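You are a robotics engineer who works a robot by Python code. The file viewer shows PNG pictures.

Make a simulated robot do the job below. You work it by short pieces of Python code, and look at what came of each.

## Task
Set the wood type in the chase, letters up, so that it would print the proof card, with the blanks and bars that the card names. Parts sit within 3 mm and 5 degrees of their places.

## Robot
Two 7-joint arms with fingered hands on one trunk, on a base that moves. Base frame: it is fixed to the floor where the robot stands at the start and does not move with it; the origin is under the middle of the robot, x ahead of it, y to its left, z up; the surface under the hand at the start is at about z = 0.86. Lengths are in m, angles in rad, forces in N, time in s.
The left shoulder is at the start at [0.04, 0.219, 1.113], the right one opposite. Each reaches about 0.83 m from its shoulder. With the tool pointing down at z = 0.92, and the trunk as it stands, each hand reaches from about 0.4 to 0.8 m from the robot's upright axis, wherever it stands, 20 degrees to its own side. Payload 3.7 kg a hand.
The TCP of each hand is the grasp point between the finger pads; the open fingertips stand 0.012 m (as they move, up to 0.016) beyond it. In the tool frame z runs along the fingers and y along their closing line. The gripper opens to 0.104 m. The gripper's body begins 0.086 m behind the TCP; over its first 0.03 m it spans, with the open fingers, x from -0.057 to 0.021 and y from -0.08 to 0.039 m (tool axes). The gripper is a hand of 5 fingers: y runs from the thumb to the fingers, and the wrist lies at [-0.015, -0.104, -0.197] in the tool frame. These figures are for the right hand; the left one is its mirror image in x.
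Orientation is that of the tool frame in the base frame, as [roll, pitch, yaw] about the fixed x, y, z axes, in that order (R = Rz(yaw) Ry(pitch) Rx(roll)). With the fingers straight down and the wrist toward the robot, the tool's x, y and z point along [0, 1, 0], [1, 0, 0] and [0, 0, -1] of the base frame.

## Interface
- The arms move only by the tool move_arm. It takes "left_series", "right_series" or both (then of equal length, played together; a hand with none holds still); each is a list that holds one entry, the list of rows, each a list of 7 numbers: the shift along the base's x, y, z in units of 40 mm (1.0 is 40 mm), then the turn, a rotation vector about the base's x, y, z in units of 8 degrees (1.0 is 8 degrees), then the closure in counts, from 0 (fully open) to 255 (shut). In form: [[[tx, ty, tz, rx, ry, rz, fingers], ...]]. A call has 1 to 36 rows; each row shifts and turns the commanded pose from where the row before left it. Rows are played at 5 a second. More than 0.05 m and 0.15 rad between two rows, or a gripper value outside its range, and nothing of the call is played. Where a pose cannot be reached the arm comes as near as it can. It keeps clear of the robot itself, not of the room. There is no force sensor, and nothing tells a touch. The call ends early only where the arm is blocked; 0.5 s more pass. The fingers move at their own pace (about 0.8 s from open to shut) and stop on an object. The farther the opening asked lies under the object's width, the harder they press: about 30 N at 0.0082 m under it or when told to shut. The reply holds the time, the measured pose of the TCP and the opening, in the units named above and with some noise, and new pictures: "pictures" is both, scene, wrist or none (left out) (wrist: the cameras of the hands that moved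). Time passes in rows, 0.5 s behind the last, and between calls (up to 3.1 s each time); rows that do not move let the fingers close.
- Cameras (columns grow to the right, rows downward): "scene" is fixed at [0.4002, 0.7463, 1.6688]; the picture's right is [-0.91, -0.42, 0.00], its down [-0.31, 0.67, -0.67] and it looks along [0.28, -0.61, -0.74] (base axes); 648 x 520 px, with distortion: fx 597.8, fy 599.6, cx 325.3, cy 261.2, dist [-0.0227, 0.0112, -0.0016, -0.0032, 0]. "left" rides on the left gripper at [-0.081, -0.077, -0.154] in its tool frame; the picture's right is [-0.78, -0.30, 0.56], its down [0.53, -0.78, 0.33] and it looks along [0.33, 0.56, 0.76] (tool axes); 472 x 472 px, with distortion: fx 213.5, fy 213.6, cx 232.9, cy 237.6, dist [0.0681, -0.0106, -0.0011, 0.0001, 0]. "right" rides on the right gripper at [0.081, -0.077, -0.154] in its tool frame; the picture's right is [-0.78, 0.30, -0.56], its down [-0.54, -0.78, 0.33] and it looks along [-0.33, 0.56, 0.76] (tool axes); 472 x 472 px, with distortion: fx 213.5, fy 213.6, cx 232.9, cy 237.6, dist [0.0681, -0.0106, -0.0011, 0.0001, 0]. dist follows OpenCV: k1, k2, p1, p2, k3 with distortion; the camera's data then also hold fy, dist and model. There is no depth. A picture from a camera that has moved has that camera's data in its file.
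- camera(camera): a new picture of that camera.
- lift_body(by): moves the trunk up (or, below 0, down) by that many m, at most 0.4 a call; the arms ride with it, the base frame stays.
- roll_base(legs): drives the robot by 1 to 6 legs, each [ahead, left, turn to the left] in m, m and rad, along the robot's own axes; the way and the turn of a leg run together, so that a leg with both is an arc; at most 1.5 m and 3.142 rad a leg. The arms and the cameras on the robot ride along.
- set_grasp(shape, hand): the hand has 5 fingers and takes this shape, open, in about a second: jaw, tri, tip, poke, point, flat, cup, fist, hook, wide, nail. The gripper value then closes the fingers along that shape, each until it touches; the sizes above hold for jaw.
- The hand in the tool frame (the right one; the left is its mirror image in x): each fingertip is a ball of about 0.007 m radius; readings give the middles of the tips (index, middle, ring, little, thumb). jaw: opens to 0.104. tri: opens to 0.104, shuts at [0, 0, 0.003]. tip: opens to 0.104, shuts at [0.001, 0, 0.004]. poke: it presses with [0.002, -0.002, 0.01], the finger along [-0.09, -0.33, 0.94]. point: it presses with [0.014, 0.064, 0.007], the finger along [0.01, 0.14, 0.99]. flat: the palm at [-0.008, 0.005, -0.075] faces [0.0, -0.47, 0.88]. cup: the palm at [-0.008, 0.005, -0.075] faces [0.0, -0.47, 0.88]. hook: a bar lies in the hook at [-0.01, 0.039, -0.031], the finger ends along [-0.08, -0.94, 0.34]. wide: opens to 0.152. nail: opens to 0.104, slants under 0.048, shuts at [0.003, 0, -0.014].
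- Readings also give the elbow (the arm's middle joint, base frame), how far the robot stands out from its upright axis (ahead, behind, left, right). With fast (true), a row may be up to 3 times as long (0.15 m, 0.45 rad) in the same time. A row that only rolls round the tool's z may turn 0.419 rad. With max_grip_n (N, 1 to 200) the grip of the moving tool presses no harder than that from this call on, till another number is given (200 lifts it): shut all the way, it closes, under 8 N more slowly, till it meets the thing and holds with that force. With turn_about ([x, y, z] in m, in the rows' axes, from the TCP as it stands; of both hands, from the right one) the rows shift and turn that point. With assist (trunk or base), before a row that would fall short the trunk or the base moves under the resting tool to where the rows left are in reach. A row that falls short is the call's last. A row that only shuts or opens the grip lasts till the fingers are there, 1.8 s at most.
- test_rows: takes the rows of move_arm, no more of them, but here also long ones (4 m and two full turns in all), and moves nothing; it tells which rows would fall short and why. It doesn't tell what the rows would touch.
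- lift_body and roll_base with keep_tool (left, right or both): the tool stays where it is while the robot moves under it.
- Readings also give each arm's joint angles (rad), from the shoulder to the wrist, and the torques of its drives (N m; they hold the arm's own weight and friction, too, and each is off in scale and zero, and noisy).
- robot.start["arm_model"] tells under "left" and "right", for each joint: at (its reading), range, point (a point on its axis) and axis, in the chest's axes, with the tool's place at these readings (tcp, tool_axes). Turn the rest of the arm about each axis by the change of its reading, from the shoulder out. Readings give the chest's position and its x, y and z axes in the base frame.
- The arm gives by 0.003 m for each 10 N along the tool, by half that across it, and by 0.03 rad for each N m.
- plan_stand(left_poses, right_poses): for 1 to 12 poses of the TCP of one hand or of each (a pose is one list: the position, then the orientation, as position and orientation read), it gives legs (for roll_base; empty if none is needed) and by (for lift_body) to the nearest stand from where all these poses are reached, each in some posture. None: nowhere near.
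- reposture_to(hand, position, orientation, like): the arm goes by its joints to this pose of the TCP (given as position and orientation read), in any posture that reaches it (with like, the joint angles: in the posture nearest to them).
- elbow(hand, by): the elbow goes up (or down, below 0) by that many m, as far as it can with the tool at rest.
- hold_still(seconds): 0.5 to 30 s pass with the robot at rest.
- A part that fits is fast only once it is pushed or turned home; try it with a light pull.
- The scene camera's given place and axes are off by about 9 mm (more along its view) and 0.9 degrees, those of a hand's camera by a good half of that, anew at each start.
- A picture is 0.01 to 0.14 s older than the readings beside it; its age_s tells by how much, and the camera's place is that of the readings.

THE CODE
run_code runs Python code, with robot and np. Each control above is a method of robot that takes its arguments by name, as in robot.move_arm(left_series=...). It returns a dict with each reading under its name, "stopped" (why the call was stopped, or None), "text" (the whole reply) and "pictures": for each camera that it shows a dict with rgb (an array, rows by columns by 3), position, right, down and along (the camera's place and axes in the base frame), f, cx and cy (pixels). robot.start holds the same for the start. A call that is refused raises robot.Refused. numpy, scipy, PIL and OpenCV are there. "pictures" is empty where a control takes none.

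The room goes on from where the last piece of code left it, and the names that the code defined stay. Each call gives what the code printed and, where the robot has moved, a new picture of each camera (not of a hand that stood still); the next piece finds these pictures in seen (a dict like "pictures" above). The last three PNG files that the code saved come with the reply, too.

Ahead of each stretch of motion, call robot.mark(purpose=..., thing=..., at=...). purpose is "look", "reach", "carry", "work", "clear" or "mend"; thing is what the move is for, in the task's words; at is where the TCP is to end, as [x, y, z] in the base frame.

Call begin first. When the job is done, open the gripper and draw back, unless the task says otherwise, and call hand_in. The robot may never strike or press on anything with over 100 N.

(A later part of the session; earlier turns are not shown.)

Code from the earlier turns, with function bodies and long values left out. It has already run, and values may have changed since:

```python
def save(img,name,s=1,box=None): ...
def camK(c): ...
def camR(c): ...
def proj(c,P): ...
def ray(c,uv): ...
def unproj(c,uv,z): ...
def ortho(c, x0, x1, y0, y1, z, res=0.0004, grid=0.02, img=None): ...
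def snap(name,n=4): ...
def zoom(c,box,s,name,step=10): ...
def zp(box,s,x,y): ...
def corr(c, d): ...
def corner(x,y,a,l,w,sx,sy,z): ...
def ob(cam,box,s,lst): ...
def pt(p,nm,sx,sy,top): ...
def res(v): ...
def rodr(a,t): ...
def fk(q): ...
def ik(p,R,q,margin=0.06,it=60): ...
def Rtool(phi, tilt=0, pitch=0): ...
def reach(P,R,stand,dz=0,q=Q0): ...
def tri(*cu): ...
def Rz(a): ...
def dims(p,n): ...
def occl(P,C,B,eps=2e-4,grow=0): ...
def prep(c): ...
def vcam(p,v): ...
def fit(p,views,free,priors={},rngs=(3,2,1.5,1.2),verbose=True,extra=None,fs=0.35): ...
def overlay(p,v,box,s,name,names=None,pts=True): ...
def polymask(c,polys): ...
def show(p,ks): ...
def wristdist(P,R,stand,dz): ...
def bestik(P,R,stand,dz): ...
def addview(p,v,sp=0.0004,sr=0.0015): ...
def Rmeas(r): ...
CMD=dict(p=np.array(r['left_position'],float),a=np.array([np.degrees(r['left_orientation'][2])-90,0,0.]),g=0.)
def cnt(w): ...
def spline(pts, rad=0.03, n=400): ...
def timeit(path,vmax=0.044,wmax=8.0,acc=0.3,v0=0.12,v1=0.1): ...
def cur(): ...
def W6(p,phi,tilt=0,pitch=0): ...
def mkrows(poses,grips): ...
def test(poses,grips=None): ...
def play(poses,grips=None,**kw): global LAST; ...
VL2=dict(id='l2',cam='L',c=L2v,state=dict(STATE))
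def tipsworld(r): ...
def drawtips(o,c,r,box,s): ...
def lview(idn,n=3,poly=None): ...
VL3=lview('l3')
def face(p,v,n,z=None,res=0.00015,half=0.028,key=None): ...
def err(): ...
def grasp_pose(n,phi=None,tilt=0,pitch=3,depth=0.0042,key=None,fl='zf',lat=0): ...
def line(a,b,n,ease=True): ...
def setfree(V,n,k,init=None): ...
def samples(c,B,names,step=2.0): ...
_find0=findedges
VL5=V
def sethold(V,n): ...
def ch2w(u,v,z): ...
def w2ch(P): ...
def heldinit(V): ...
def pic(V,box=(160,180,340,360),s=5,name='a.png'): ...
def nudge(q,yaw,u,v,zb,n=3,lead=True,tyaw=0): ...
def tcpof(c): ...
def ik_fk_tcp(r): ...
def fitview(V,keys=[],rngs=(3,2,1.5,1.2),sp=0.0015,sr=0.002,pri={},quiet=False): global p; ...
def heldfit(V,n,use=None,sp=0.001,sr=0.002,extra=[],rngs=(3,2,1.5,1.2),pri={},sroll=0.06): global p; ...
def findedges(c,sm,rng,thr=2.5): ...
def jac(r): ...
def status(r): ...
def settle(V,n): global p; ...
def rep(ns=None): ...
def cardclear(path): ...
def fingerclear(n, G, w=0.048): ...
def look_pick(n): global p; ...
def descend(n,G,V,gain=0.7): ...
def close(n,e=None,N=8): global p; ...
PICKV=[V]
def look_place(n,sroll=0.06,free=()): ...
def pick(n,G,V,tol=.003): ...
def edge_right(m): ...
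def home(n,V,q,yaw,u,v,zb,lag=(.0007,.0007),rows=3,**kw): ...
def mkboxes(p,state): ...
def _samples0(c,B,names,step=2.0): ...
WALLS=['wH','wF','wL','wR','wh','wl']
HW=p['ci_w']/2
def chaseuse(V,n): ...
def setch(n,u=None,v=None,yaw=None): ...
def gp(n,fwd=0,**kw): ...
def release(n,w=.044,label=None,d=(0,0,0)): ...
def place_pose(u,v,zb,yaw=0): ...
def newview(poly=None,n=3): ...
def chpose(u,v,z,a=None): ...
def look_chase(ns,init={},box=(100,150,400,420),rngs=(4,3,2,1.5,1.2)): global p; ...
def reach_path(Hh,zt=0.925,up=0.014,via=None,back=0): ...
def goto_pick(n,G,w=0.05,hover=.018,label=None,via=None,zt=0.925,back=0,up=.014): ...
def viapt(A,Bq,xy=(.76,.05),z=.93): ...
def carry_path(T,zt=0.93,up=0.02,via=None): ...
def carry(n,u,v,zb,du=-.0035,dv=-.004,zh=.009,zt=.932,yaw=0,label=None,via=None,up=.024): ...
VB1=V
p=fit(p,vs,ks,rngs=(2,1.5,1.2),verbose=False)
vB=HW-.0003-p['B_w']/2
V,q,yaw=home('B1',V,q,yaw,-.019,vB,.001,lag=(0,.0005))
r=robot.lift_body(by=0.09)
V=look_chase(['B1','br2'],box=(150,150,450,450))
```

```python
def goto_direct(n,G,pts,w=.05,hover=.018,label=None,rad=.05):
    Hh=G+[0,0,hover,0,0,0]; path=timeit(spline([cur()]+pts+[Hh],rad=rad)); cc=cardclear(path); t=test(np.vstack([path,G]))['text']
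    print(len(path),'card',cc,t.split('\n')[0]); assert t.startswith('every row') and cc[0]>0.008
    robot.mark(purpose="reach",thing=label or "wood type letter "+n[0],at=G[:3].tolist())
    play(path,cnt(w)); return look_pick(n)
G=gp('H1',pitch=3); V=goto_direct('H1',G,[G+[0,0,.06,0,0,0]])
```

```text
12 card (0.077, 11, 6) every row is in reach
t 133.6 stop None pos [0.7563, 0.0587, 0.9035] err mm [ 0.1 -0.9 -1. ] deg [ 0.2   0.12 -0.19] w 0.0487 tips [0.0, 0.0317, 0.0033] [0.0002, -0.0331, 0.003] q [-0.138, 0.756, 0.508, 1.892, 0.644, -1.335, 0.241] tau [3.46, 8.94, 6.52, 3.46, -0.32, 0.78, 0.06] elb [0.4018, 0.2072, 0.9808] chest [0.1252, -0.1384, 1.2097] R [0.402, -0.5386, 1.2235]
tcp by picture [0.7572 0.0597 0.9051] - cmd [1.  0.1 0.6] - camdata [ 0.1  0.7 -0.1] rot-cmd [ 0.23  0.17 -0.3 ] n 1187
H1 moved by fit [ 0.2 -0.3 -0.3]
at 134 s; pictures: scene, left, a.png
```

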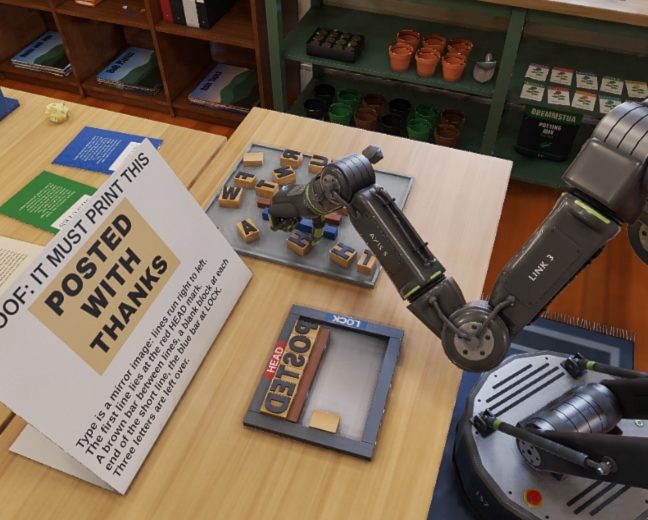

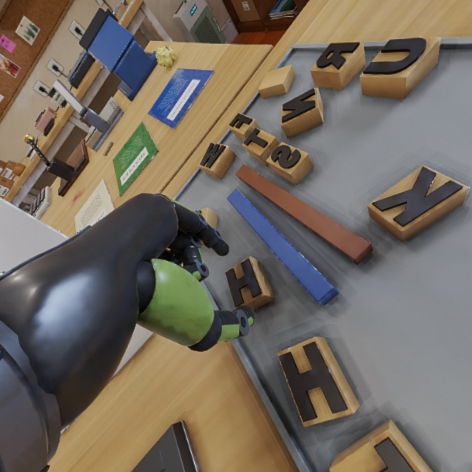

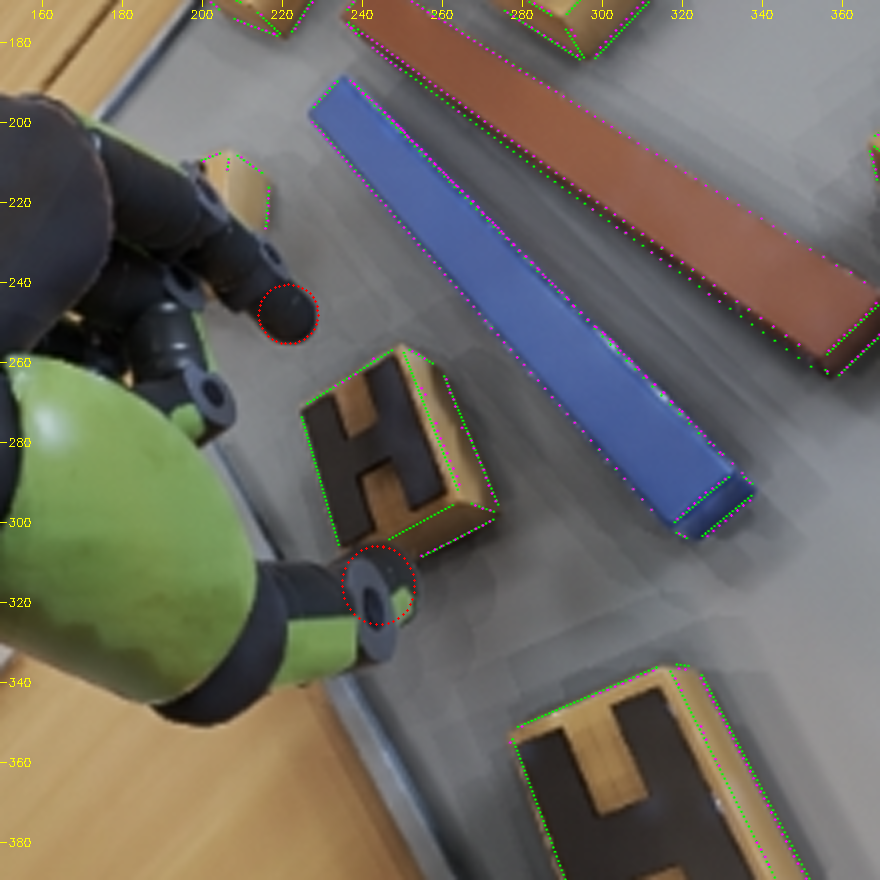

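```python
V=pick('H1',gp('H1',pitch=3),V); pic(V,name='c.png')
U2=-.0003; vH=HW-p['B_w']-.0003-p['H_w']/2
V,q,yaw=carry('H1',U2,vH,.006,du=-.003,dv=-.006,zh=.011); print(U2,vH)
```

```text
t 134.5 stop None pos [0.7574, 0.0584, 0.8859] err mm [ 1.7 -0.8 -0.2] deg [0.2  0.12 0.15] w 0.0487 tips [0.0, 0.0317, 0.0033] [0.0002, -0.0331, 0.003] q [-0.15, 0.731, 0.492, 1.868, 0.623, -1.292, 0.229] tau [3.93, 8.64, 6.23, 3.61, -0.41, 0.84, 0.05] elb [0.3953, 0.2067, 0.9708] chest [0.1252, -0.1384, 1.2097] R [0.4021, -0.5386, 1.2235]
tcp by picture [0.7569 0.0593 0.887 ] - cmd [1.2 0.  0.9] - camdata [ 0.5 -0.9  0.1] rot-cmd [0.27 0.21 0.05] n 1274
off the grasp pose (tool x,y; up) mm [0.1 0.5 0.5]
t 135.6 stop None pos [0.7575, 0.0583, 0.8862] err mm [ 1.8 -0.9  0.1] deg [0.2  0.12 0.15] w 0.0362 tips [-0.0007, 0.0249, 0.005] [0.0008, -0.0257, 0.0031] q [-0.15, 0.73, 0.492, 1.869, 0.623, -1.292, 0.229] tau [3.58, 8.93, 6.27, 3.34, -0.35, 0.84, 0.01] elb [0.3953, 0.2067, 0.9708] chest [0.1252, -0.1384, 1.2097] R [0.402, -0.5386, 1.2235]
tcp by picture [0.757  0.0592 0.8873] - cmd [ 1.3 -0.   1.2] - camdata [ 0.5 -0.9 -0. ] rot-cmd [0.25 0.15 0.05] n 1216
held H1 [-0.2 -0.4 12.2]
yaw to hand -0.9
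12 card (0.075, 0, 6) every row is in reach [8.5 0.2 2.8]
t 139.3 stop None pos [0.5875, 0.3343, 0.8935] err mm [ 0.4 -0.3 -1.7] deg [ 0.12  0.1  -0.3 ] w 0.0341 tips [-0.0002, 0.0233, 0.0046] [0.0008, -0.0257, 0.0031] q [-0.621, 0.377, 1.401, 1.904, 0.908, -1.337, -0.208] tau [-4.24, 6.85, 5.87, 3.23, -0.05, 0.91, 0.01] elb [0.2235, 0.2234, 0.9643] chest [0.1251, -0.1378, 1.2099] R [0.4019, -0.5393, 1.2275]
tcp by picture [0.5882 0.3356 0.8948] - cmd [ 1.   1.  -0.4] - camdata [0.8 1.4 0.3] rot-cmd [ 0.1  -0.05 -0.46] n 408
held H1 [-0.5 -0.6 12.2]
in chase u,v,foot mm [-2.31 44.45 10.65] yaw -0.3 pitch -0.0 roll -1.7 sd [ 0.3  0.3  0.5 10.5 11.6 23.5]
-0.0003 0.04996097153956305
at 139 s; pictures: scene, right, left, c.png, a.png
```

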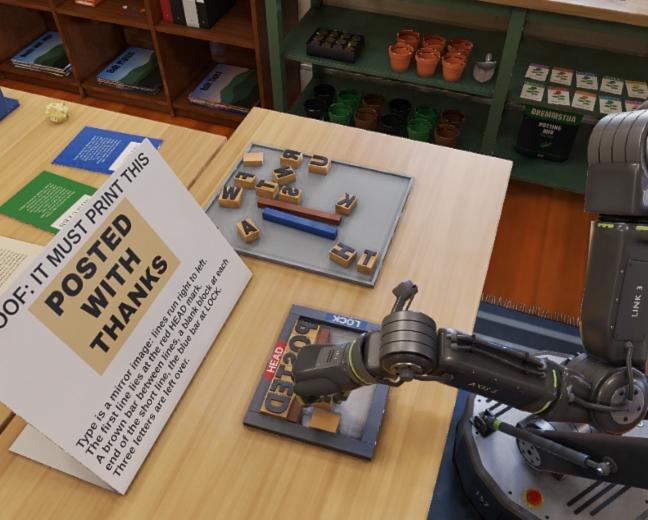

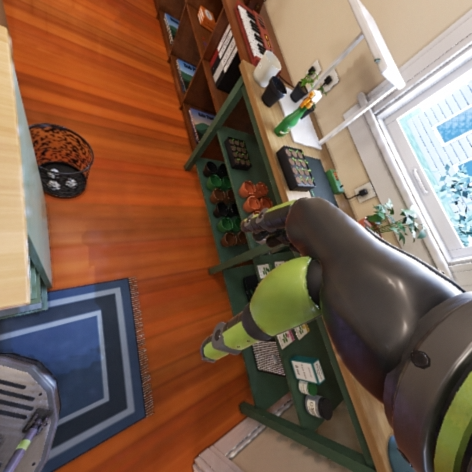

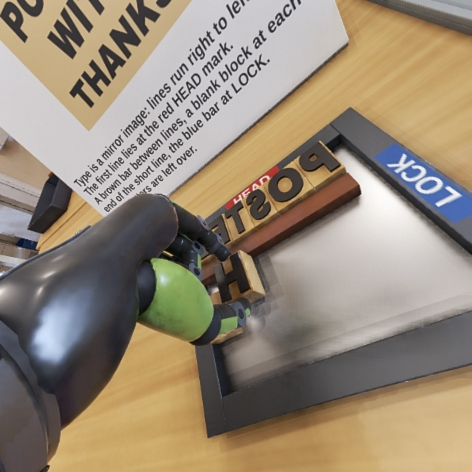

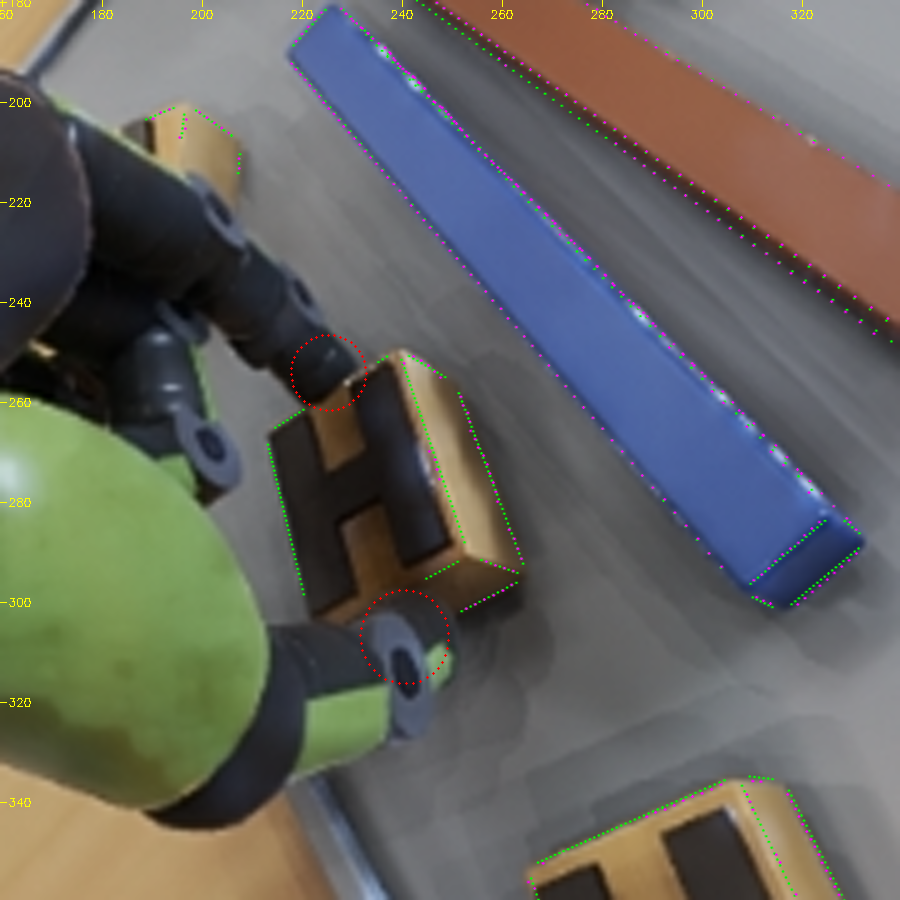

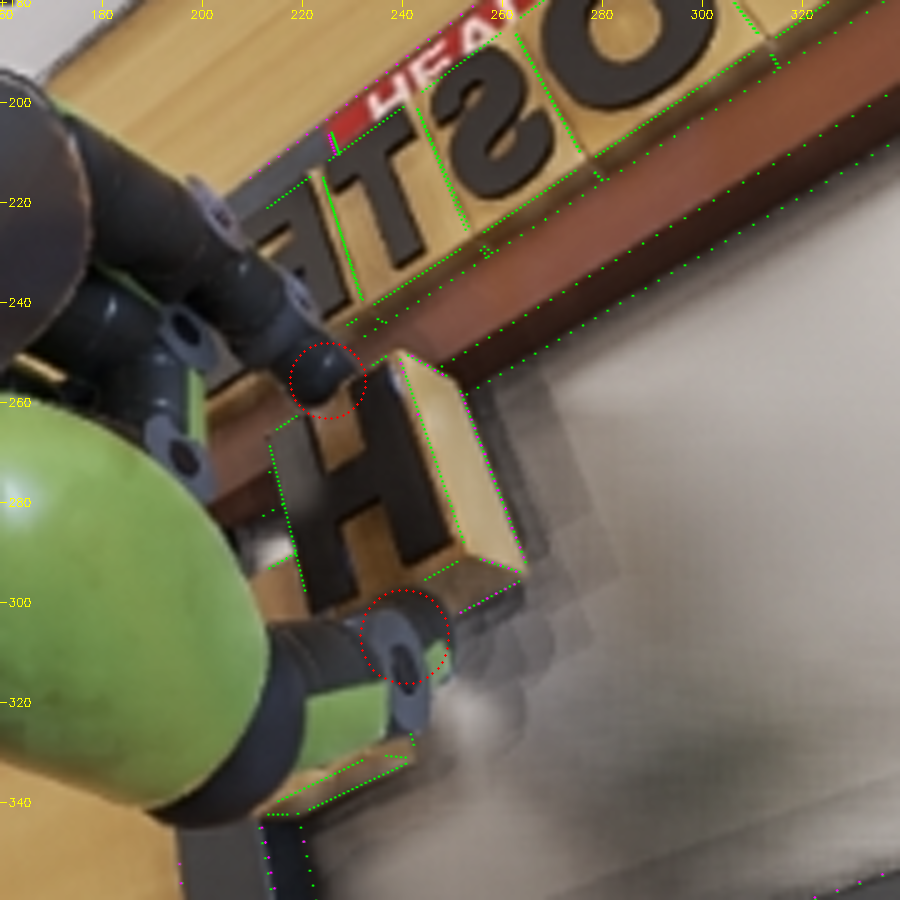

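```python
V,q,yaw=home('H1',V,q,yaw,-.0005,vH,.0055,lag=(0,-.0003))
```

```text
t 140.1 stop None pos [0.5889, 0.3403, 0.8897] err mm [-0.4 -0.7  0.1] deg [ 0.2  -0.07 -0.42] w 0.0337 tips [-0.0002, 0.0233, 0.0046] [0.0008, -0.0257, 0.0031] q [-0.618, 0.382, 1.4, 1.874, 0.911, -1.321, -0.229] tau [-4.17, 7.21, 5.39, 2.2, -0.13, 0.77, -0.07] elb [0.227, 0.2237, 0.9669] chest [0.1247, -0.1382, 1.2099] R [0.4014, -0.5396, 1.2272]
tcp by picture [0.5896 0.339  0.8905] - cmd [ 0.4 -2.   0.9] - camdata [ 0.7 -0.4 -0.2] rot-cmd [ 0.13  0.03 -0.68] n 287
held H1 [-0.5 -0.7 12.1]
in chase u,v,foot mm [-0.48 47.64  6.31] yaw -0.6 pitch 0.1 roll -2.3 sd [ 0.3  0.3  0.5 10.5 11.6 27. ]
at 140 s; pictures: scene, left, a.png
```

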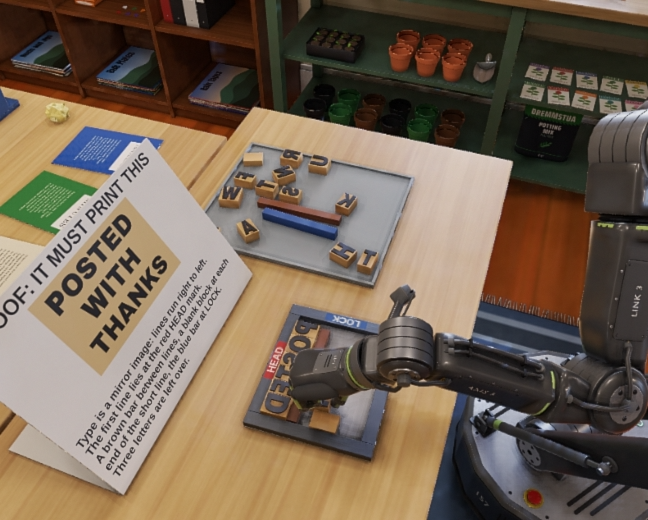

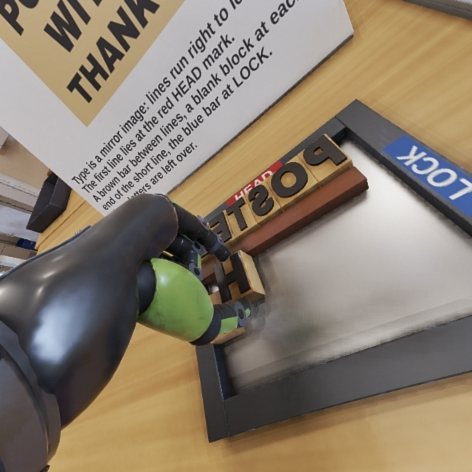

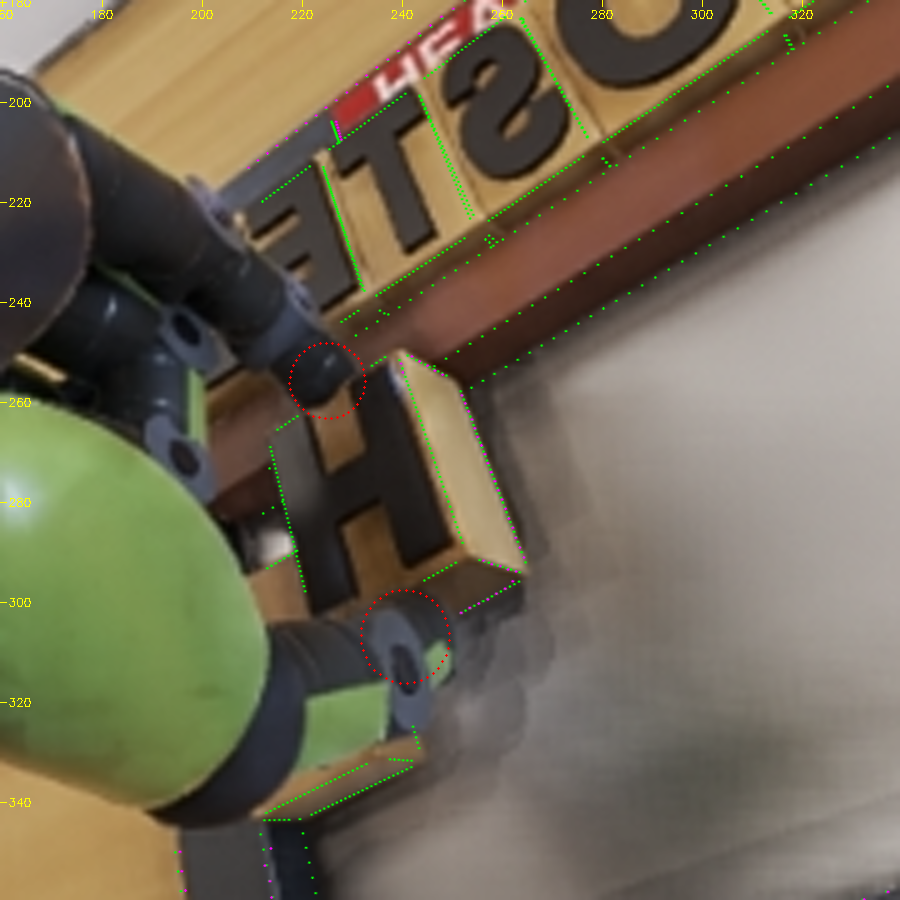

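```python
V['use']=WALLS; fitview(V,sp=.001,rngs=(3,2,1.5,1.2)); e=V['e']
for n in WALLS:
    for key in sorted(set((int(a),tuple(np.where(np.abs(s)>.999,s,0).astype(int).tolist())) for a,s in zip(e['ax'][e['nm']==n],e['S'][e['nm']==n]))):
        m=(e['nm']==n)&(e['ax']==key[0])&(np.where(np.abs(e['S'])>.999,e['S'],0)==key[1]).all(1); print(n,key,m.sum(),e['off'][m].mean().round(2),e['off'][m].std().round(2))
overlay(p,V,np.array((180,90,472,450)),4,'a.png')
```

```text
tcp by picture [0.5896 0.339  0.8904] - cmd [ 0.4 -2.   0.8] - camdata [ 0.7 -0.4 -0.2] rot-cmd [ 0.13  0.03 -0.67] n 284
wH (1, (-1, 0, -1)) 2 -0.46 0.02
wH (1, (-1, 0, 1)) 3 -0.17 0.08
wH (1, (1, 0, 1)) 50 0.05 0.2
wF (1, (-1, 0, 1)) 46 -0.09 0.47
wF (1, (1, 0, 1)) 38 -0.2 0.36
wL (0, (0, -1, -1)) 1 -0.25 0.0
wL (0, (0, -1, 1)) 12 -0.17 0.1
wL (0, (0, 1, 1)) 18 0.81 0.11
wL (1, (-1, 0, 1)) 9 -0.06 0.06
wR (0, (0, -1, 1)) 16 0.24 0.19
wR (0, (0, 1, -1)) 35 -0.3 0.43
wR (1, (1, 0, 1)) 12 -0.34 0.08
wh (0, (0, 1, 1)) 7 0.68 0.1
wl (1, (1, 0, 1)) 35 0.3 0.1
at 140 s; pictures: a.png
```

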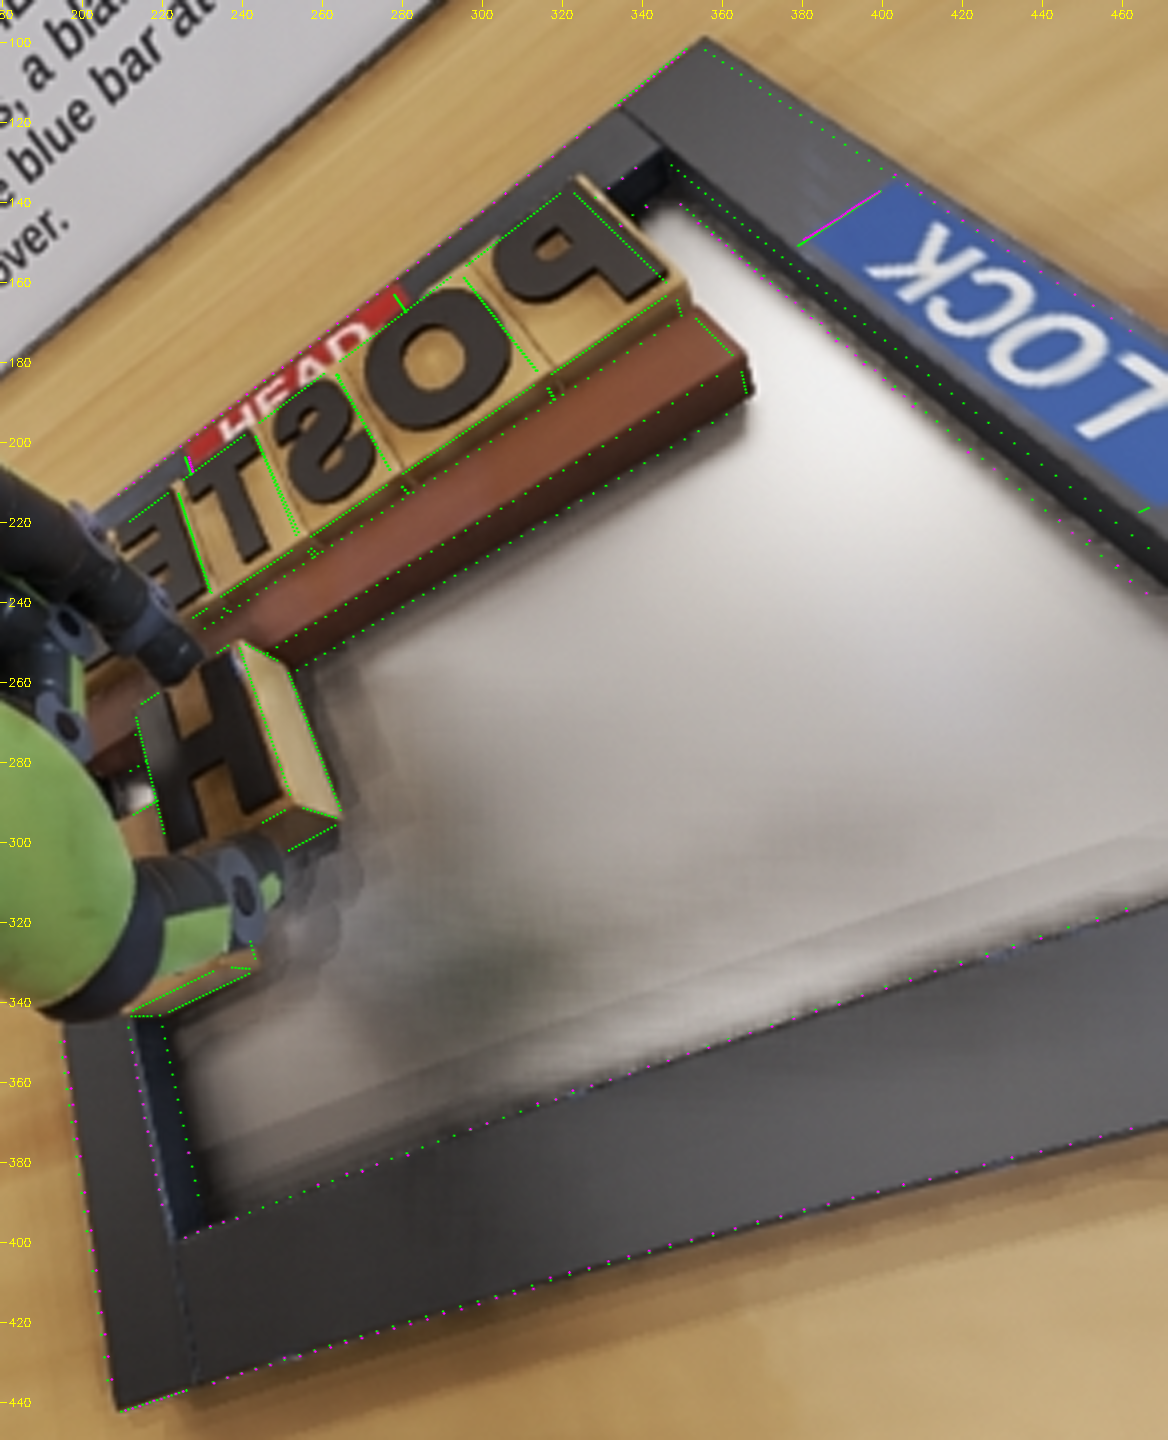

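```python
def findedges(c,sm,rng,thr=2.5):
    e=_find0(c,sm,rng,thr)
    wood=np.array([n[0] not in'wb' for n in e['nm']],bool); wall=np.array([n[0]=='w' for n in e['nm']],bool)
    keep=~(e['inner']&wood&(e['ax']==1))&~(wall&(e['S'][:,2]<0))
    return {k:v[keep] for k,v in e.items()}
_fv=fitview
def fitview(V,keys=[],rngs=None,sp=0.0015,sr=0.002,pri={},quiet=False):
    _fv(V,keys,rngs=(5,4,3,2,1.5,1.2),sp=max(sp,.0015),sr=sr,pri=pri,quiet=quiet)
    o=np.abs(V['e']['off']); print('   inliers %d, median %.2f px'%((o<.6).sum(),np.median(o)))
q,yaw=heldfit(V,'H1',use=WALLS); overlay(p,V,np.array((180,90,472,450)),3,'a.png')
```

```text
tcp by picture [0.5895 0.3408 0.8899] - cmd [ 0.2 -0.2  0.3] - camdata [ 0.5  1.3 -0.7] rot-cmd [ 0.13 -0.06 -0.58] n 326
   inliers 288, median 0.23 px
held H1 [-0.5 -0.7 12.1]
in chase u,v,foot mm [-0.37 49.41  5.78] yaw -0.5 pitch -0.0 roll -2.3 sd [ 0.3  0.3  0.5 10.5 11.6 25.4]
at 140 s; pictures: a.png
```

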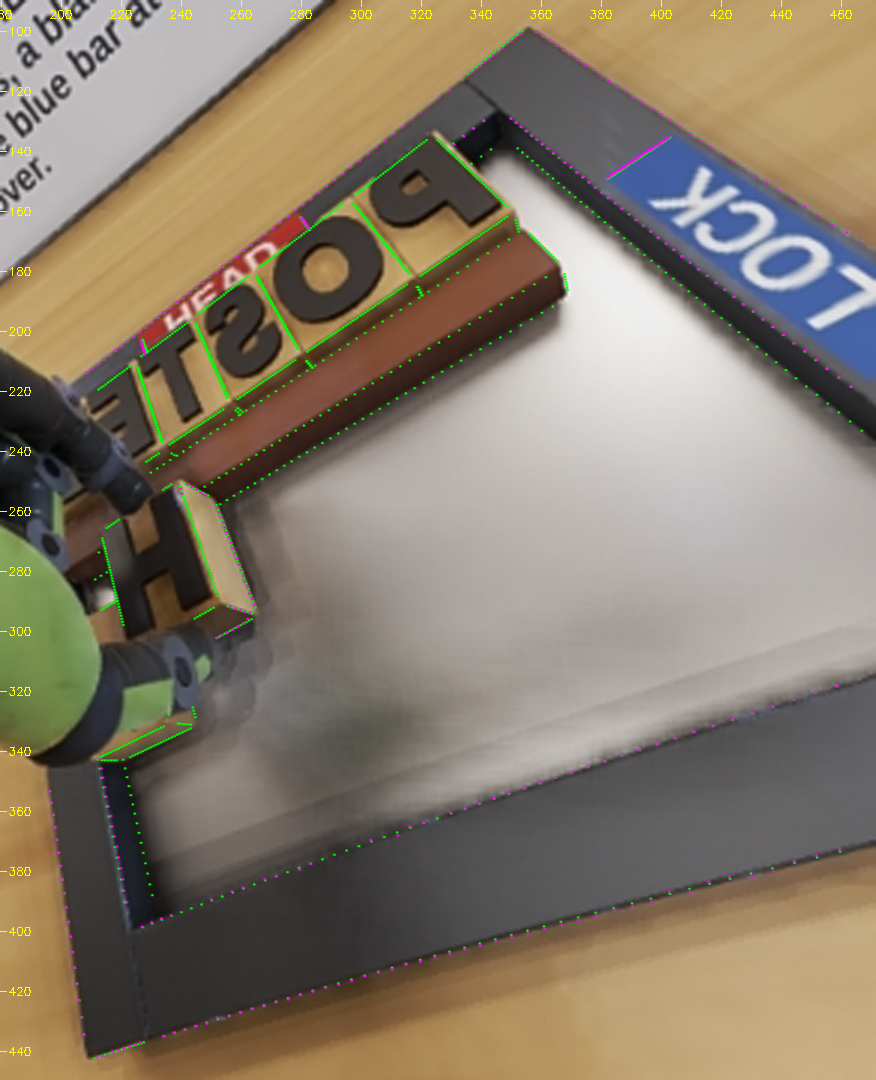

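```python
V=release('H1',w=.043); pic(V,name='b.png')
G=gp('T3',.001,pitch=2.5,depth=.0018); V=goto_pick('T3',G,w=.048,up=.016)
```

```text
t 141.4 stop None pos [0.5891, 0.3408, 0.8894] err mm [-0.2 -0.2 -0.2] deg [ 0.2  -0.07 -0.36] w 0.0414 tips [0.0003, 0.0278, 0.0041] [0.0003, -0.0298, 0.0031] q [-0.618, 0.382, 1.398, 1.873, 0.909, -1.319, -0.229] tau [-4.31, 7.1, 5.08, 3.12, 0.04, 0.61, 0.01] elb [0.227, 0.2237, 0.9669] chest [0.1246, -0.1381, 1.2099] R [0.4014, -0.5396, 1.2272]
tcp by picture [0.5898 0.3413 0.8895] - cmd [ 0.5  0.3 -0.1] - camdata [ 0.7  1.4 -0.8] rot-cmd [ 0.16 -0.12 -0.52] n 323
   inliers 291, median 0.22 px
H1 u -0.3 (19.6..-20.2) v 49.5 (65.3..33.7) yaw -0.2
16 card (0.17, 0, 2) every row is in reach
t 145.8 stop None pos [0.6245, 0.0521, 0.9038] err mm [-0.7  0.7 -0.9] deg [ 0.12  0.06 -0.14] w 0.0468 tips [0.0004, 0.0309, 0.0051] [0.0005, -0.0321, 0.003] q [-0.422, 0.859, 0.703, 1.843, 1.599, -1.552, -1.072] tau [1.28, 8.58, 6.76, 2.24, 0.54, 0.42, 0.03] elb [0.3705, 0.2587, 1.0194] chest [0.1251, -0.1377, 1.2094] R [0.4027, -0.5397, 1.2237]
tcp by picture [0.625  0.0534 0.9046] - cmd [-0.2  2.  -0.1] - camdata [0.8 0.2 0.1] rot-cmd [-0.01  0.08 -0.07] n 89
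   inliers 79, median 0.27 px
T3 moved by fit [ 0.7 -0.8  0.4]
at 146 s; pictures: scene, right, left, b.png, a.png
```

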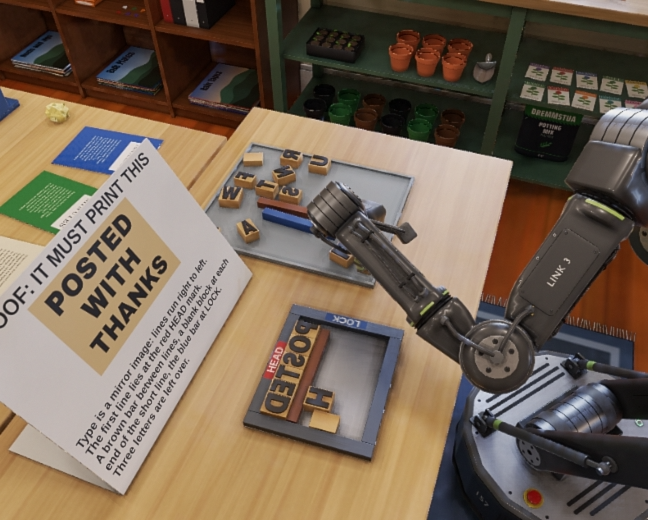

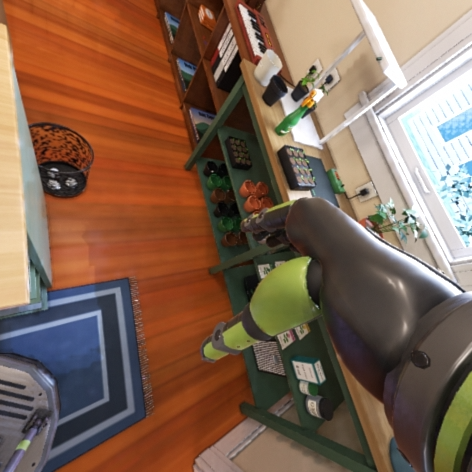

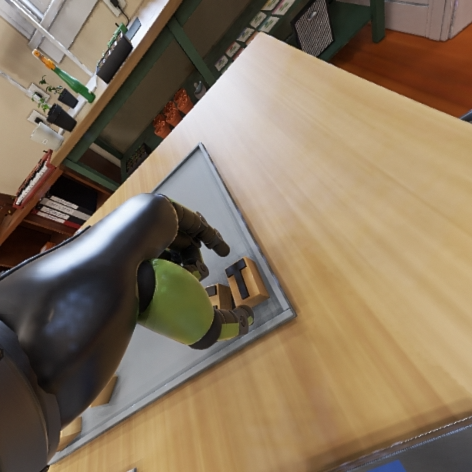

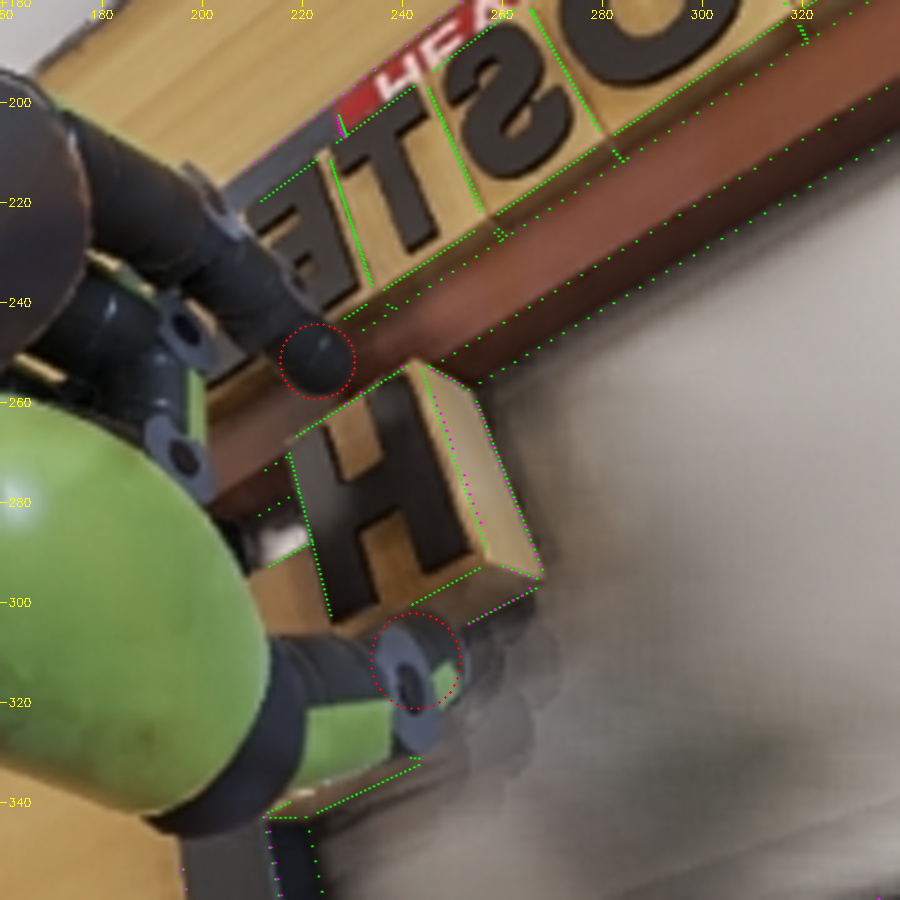

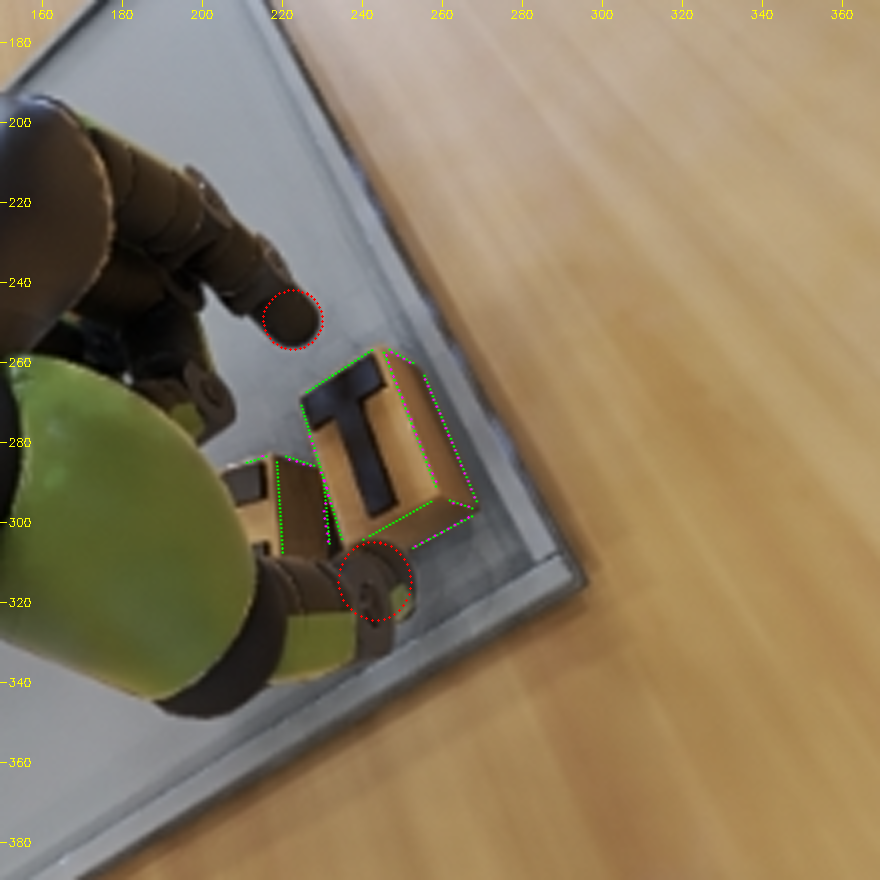

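```python
_mk1=mkboxes
def mkboxes(p,state):
    B=_mk1(p,state); R=Rz(p['tray_a']); h=p['tray_top']-.86; c=np.array([p['tray_x'],p['tray_y'],.86+h/2]); l,w,t=p['tray_l'],p['tray_w'],p['tray_t']
    for n,s in(('wa',1),('wb',-1)): B[n]=(c+R@[0,s*(w-t)/2,0],R,np.array([l,t,h])/2)
    for n,s in(('wc',1),('wd',-1)): B[n]=(c+R@[s*(l-t)/2,0,0],R,np.array([t,w,h])/2)
    return B
RIM=['wa','wb','wc','wd']
_s1=samples
def samples(c,B,names,step=2.0):
    sm=_s1(c,B,names,step)
    if sm is None: return None
    rim=np.isin(sm['nm'],RIM); alongx=np.isin(sm['nm'],['wa','wb'])
    t=np.abs(sm['S'][np.arange(len(rim)),sm['ax']])
    keep=~rim|((sm['ax']==np.where(alongx,0,1))&(t<.95))
    return {k:v[keep] for k,v in sm.items()}
p.update(tray_top=.8725,tray_t=.005,tray_x=.7950,tray_y=-.0440)
vs=[VL2,VL3,VL5,VB1]+PICKV; old=[v.get('use') for v in vs]
for v in vs: v['use']=RIM
tk=['tray_x','tray_y','tray_a','tray_l','tray_w','tray_t','tray_top']
p=fit(p,vs,tk,rngs=(4,3,2,1.5,1.2)); show(p,tk)
for v,u in zip(vs,old): v['use']=u
V['use']=RIM+['H2','I','A']; fitview(V); overlay(p,V,np.array((60,130,330,472)),3,'b.png')
```

```text
rng 4 n 1679 med 0.248
rng 3 n 1683 med 0.176
rng 2 n 1676 med 0.168
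rng 1.5 n 1657 med 0.162
rng 1.2 n 1598 med 0.153
tray_x 795.5±0.0, tray_y -44.3±0.0, tray_a 5.1±0.0, tray_l 370.7±0.1, tray_w 310.8±0.1, tray_t 5.8±0.0, tray_top 869.1±0.0
tcp by picture [0.624  0.0546 0.9061] - cmd [-1.2  3.2  1.4] - camdata [-0.1  1.4  1.6] rot-cmd [-0.11  0.2  -0.25] n 319
   inliers 290, median 0.16 px
at 146 s; pictures: b.png
```

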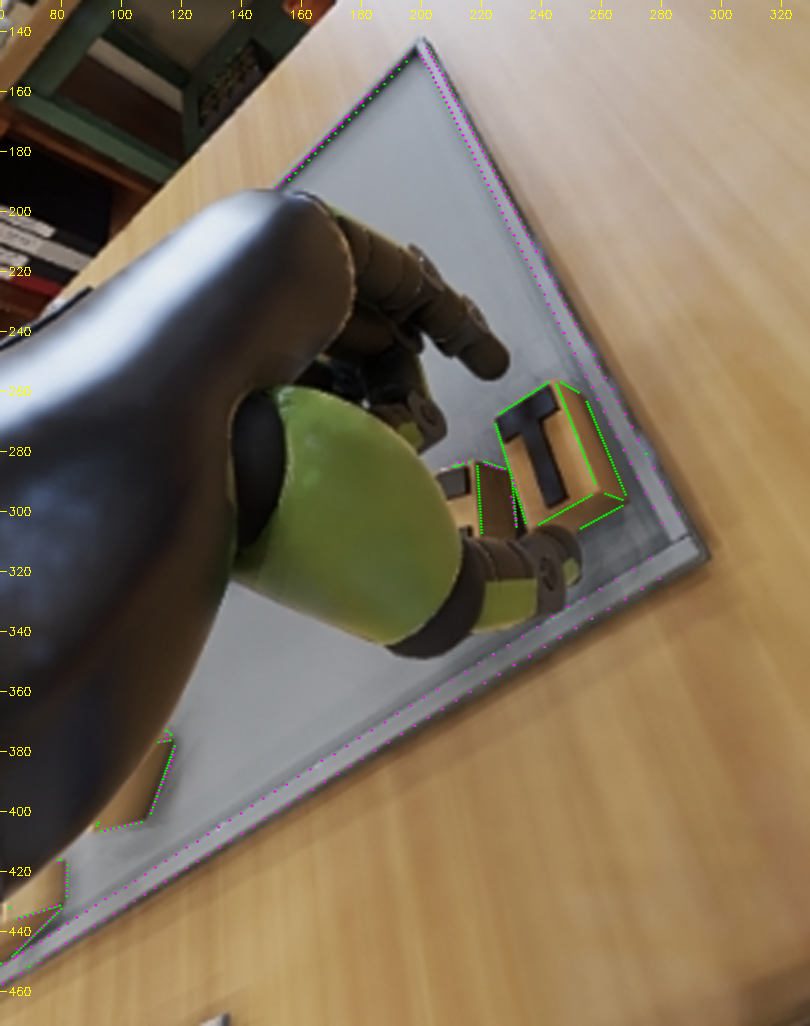

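```python
WALLS=['wH','wF','wL','wR','wh','wl']+RIM
V=look_pick('T3')
V=pick('T3',gp('T3',.0005,pitch=3,depth=.0022),V); pic(V,name='c.png')
vT=edge_right('H1')-p['T_w']/2+.0003
V,q,yaw=carry('T3',U2,vT,.006,du=-.003,dv=-.006,zh=.011); print(U2,vT)
```

```text
tcp by picture [0.6246 0.0541 0.9042] - cmd [-0.6  2.7 -0.5] - camdata [ 0.4  0.9 -0.2] rot-cmd [ 0.06  0.03 -0.2 ] n 332
   inliers 320, median 0.15 px
T3 moved by fit [-0.5  0.7  0. ]
t 146.8 stop None pos [0.6271, 0.0502, 0.8858] err mm [ 1.3  0.2 -0.8] deg [-0.02  0.11 -0.02] w 0.0468 tips [0.0004, 0.0309, 0.0051] [0.0005, -0.0321, 0.003] q [-0.414, 0.834, 0.665, 1.813, 1.574, -1.517, -1.107] tau [1.71, 8.58, 6.8, 2.15, 0.51, 0.48, 0.04] elb [0.3637, 0.2585, 1.0114] chest [0.1251, -0.1377, 1.2094] R [0.4026, -0.5396, 1.2237]
tcp by picture [0.6265 0.0519 0.885 ] - cmd [ 0.6  2.  -1.6] - camdata [ 0.5  0.7 -0.4] rot-cmd [ 0.08  0.08 -0.07] n 314
   inliers 307, median 0.14 px
off the grasp pose (tool x,y; up) mm [ 1.1 -0.1 -1.3]
t 148.1 stop None pos [0.6271, 0.0502, 0.886] err mm [ 1.3  0.2 -0.6] deg [-0.02  0.11 -0.02] w 0.0341 tips [-0.0002, 0.0234, 0.0039] [0.0001, -0.0269, 0.0036] q [-0.414, 0.834, 0.665, 1.813, 1.574, -1.517, -1.105] tau [1.68, 8.69, 6.75, 2.41, 0.56, 0.44, 0.06] elb [0.3637, 0.2585, 1.0114] chest [0.1251, -0.1377, 1.2094] R [0.4027, -0.5397, 1.2237]
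tcp by picture [0.6266 0.052  0.885 ] - cmd [ 0.7  2.  -1.6] - camdata [ 0.6  0.8 -0.6] rot-cmd [ 0.06  0.08 -0.08] n 254
   inliers 248, median 0.15 px
held T3 [-1.2 -0.9  9.8]
yaw to hand 0.8
16 card (0.168, 15, 2) every row is in reach [ 6.6 -0.1  2.9]
t 152.5 stop None pos [0.5912, 0.3067, 0.8913] err mm [-0.1 -0.6 -1.5] deg [-0.2  -0.15 -0.12] w 0.035 tips [-0.0002, 0.0234, 0.0039] [-0.0008, -0.0272, 0.0029] q [-0.618, 0.353, 1.351, 1.969, 0.894, -1.33, -0.168] tau [-3.8, 6.68, 5.93, 3.14, -0.07, 0.88, -0.03] elb [0.2207, 0.2191, 0.9644] chest [0.1244, -0.1385, 1.2076] R [0.4023, -0.5387, 1.2287]
tcp by picture [0.5916 0.3056 0.8911] - cmd [ 0.3 -1.6 -1.7] - camdata [ 0.4 -0.4  0.4] rot-cmd [ 0.15  0.06 -0.06] n 423
   inliers 352, median 0.25 px
held T3 [-1.8 -1.1  9.8]
in chase u,v,foot mm [-3.43 12.98  9.29] yaw 0.3 pitch -0.1 roll -2.0 sd [ 0.3  0.3  0.5 10.7 11.5 13.5]
-0.0003 0.021162084501033192
at 152 s; pictures: scene, right, left, c.png, a.png
```

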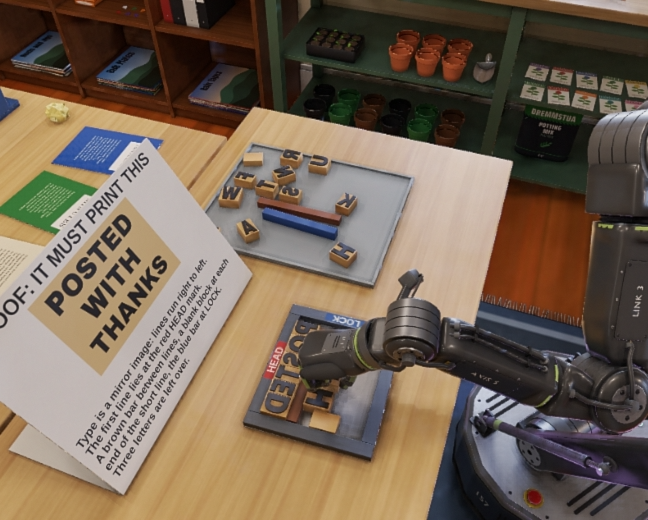

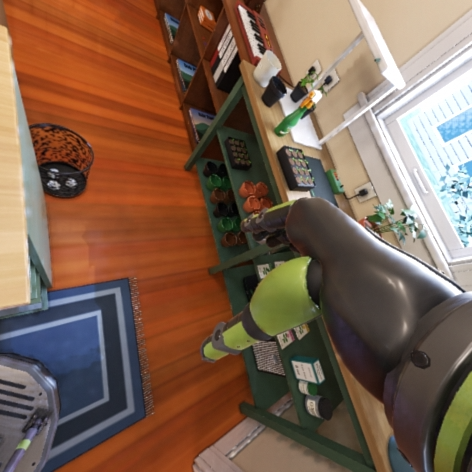

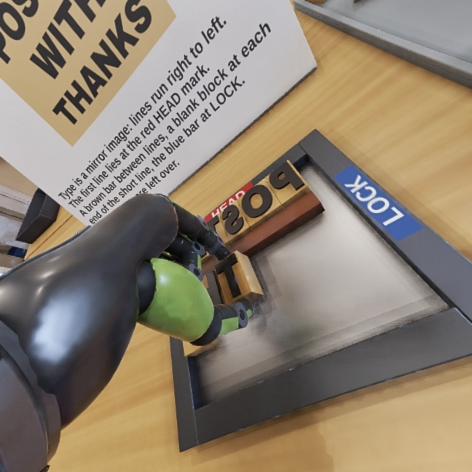

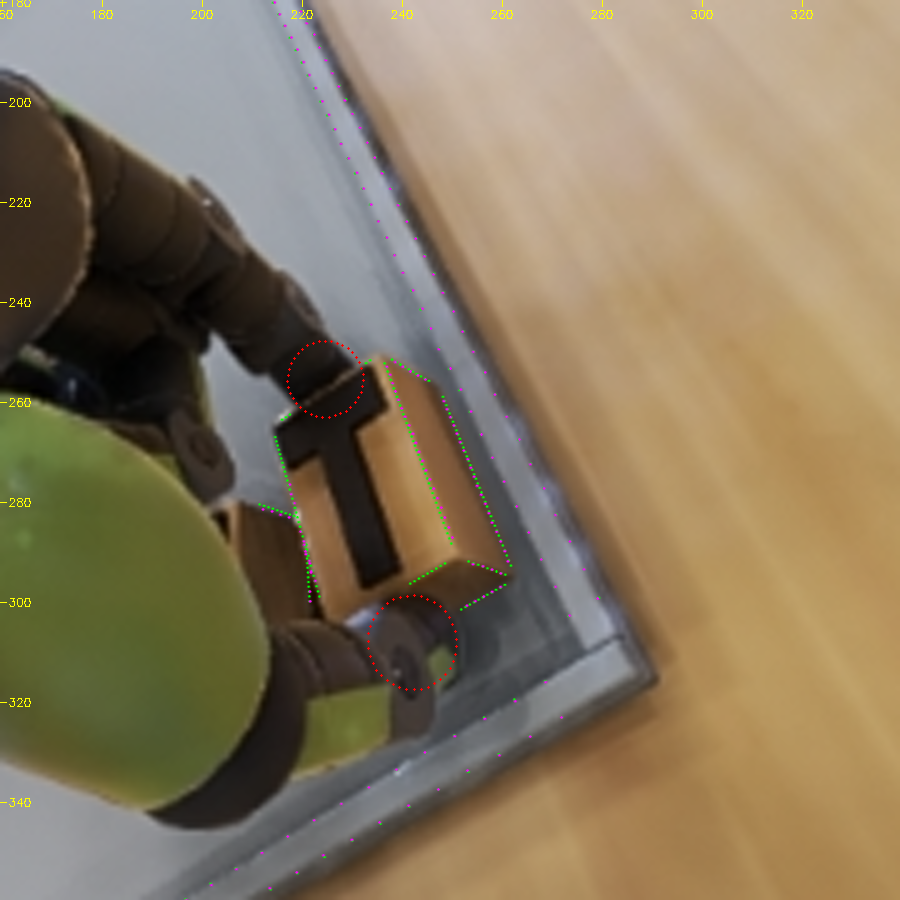

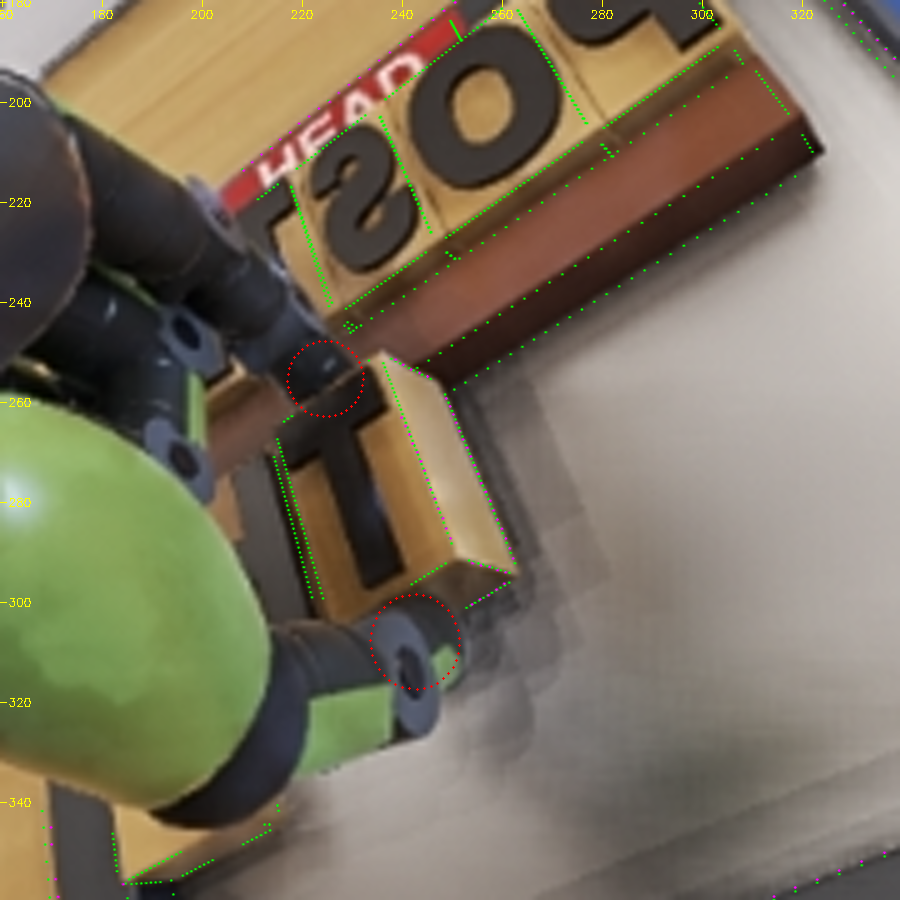

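```python
def resid(V):
    e=V['e']
    for n in np.unique(e['nm']):
        for key in sorted(set((int(a),tuple(np.where(np.abs(s)>.999,s,0).astype(int).tolist())) for a,s in zip(e['ax'][e['nm']==n],e['S'][e['nm']==n]))):
            m=(e['nm']==n)&(e['ax']==key[0])&(np.where(np.abs(e['S'])>.999,e['S'],0)==key[1]).all(1); print(n,key,m.sum(),e['off'][m].mean().round(2),e['off'][m].std().round(2))
V['use']=WALLS; fitview(V); resid(V); overlay(p,V,np.array((150,0,472,460)),3,'a.png')
```

```text
tcp by picture [0.5916 0.3056 0.8911] - cmd [ 0.3 -1.6 -1.7] - camdata [ 0.4 -0.4  0.4] rot-cmd [ 0.15  0.06 -0.06] n 423
   inliers 352, median 0.25 px
wF (1, (-1, 0, 1)) 58 -0.1 0.21
wF (1, (1, 0, 1)) 55 0.43 0.5
wH (1, (-1, 0, 1)) 4 -0.29 0.08
wH (1, (1, 0, 1)) 39 -0.21 0.25
wL (0, (0, -1, 1)) 12 0.27 0.39
wL (0, (0, 1, 1)) 10 1.09 0.11
wL (1, (-1, 0, 1)) 8 -0.23 0.1
wR (0, (0, -1, 1)) 23 0.02 0.32
wR (0, (0, 1, 1)) 56 -0.22 0.16
wR (1, (1, 0, 1)) 10 -0.61 0.05
wa (0, (0, -1, 1)) 36 0.16 0.29
wa (0, (0, 1, 1)) 42 0.34 0.42
wl (1, (-1, 0, 1)) 41 -0.06 0.15
wl (1, (1, 0, 1)) 29 0.34 0.06
at 152 s; pictures: a.png
```

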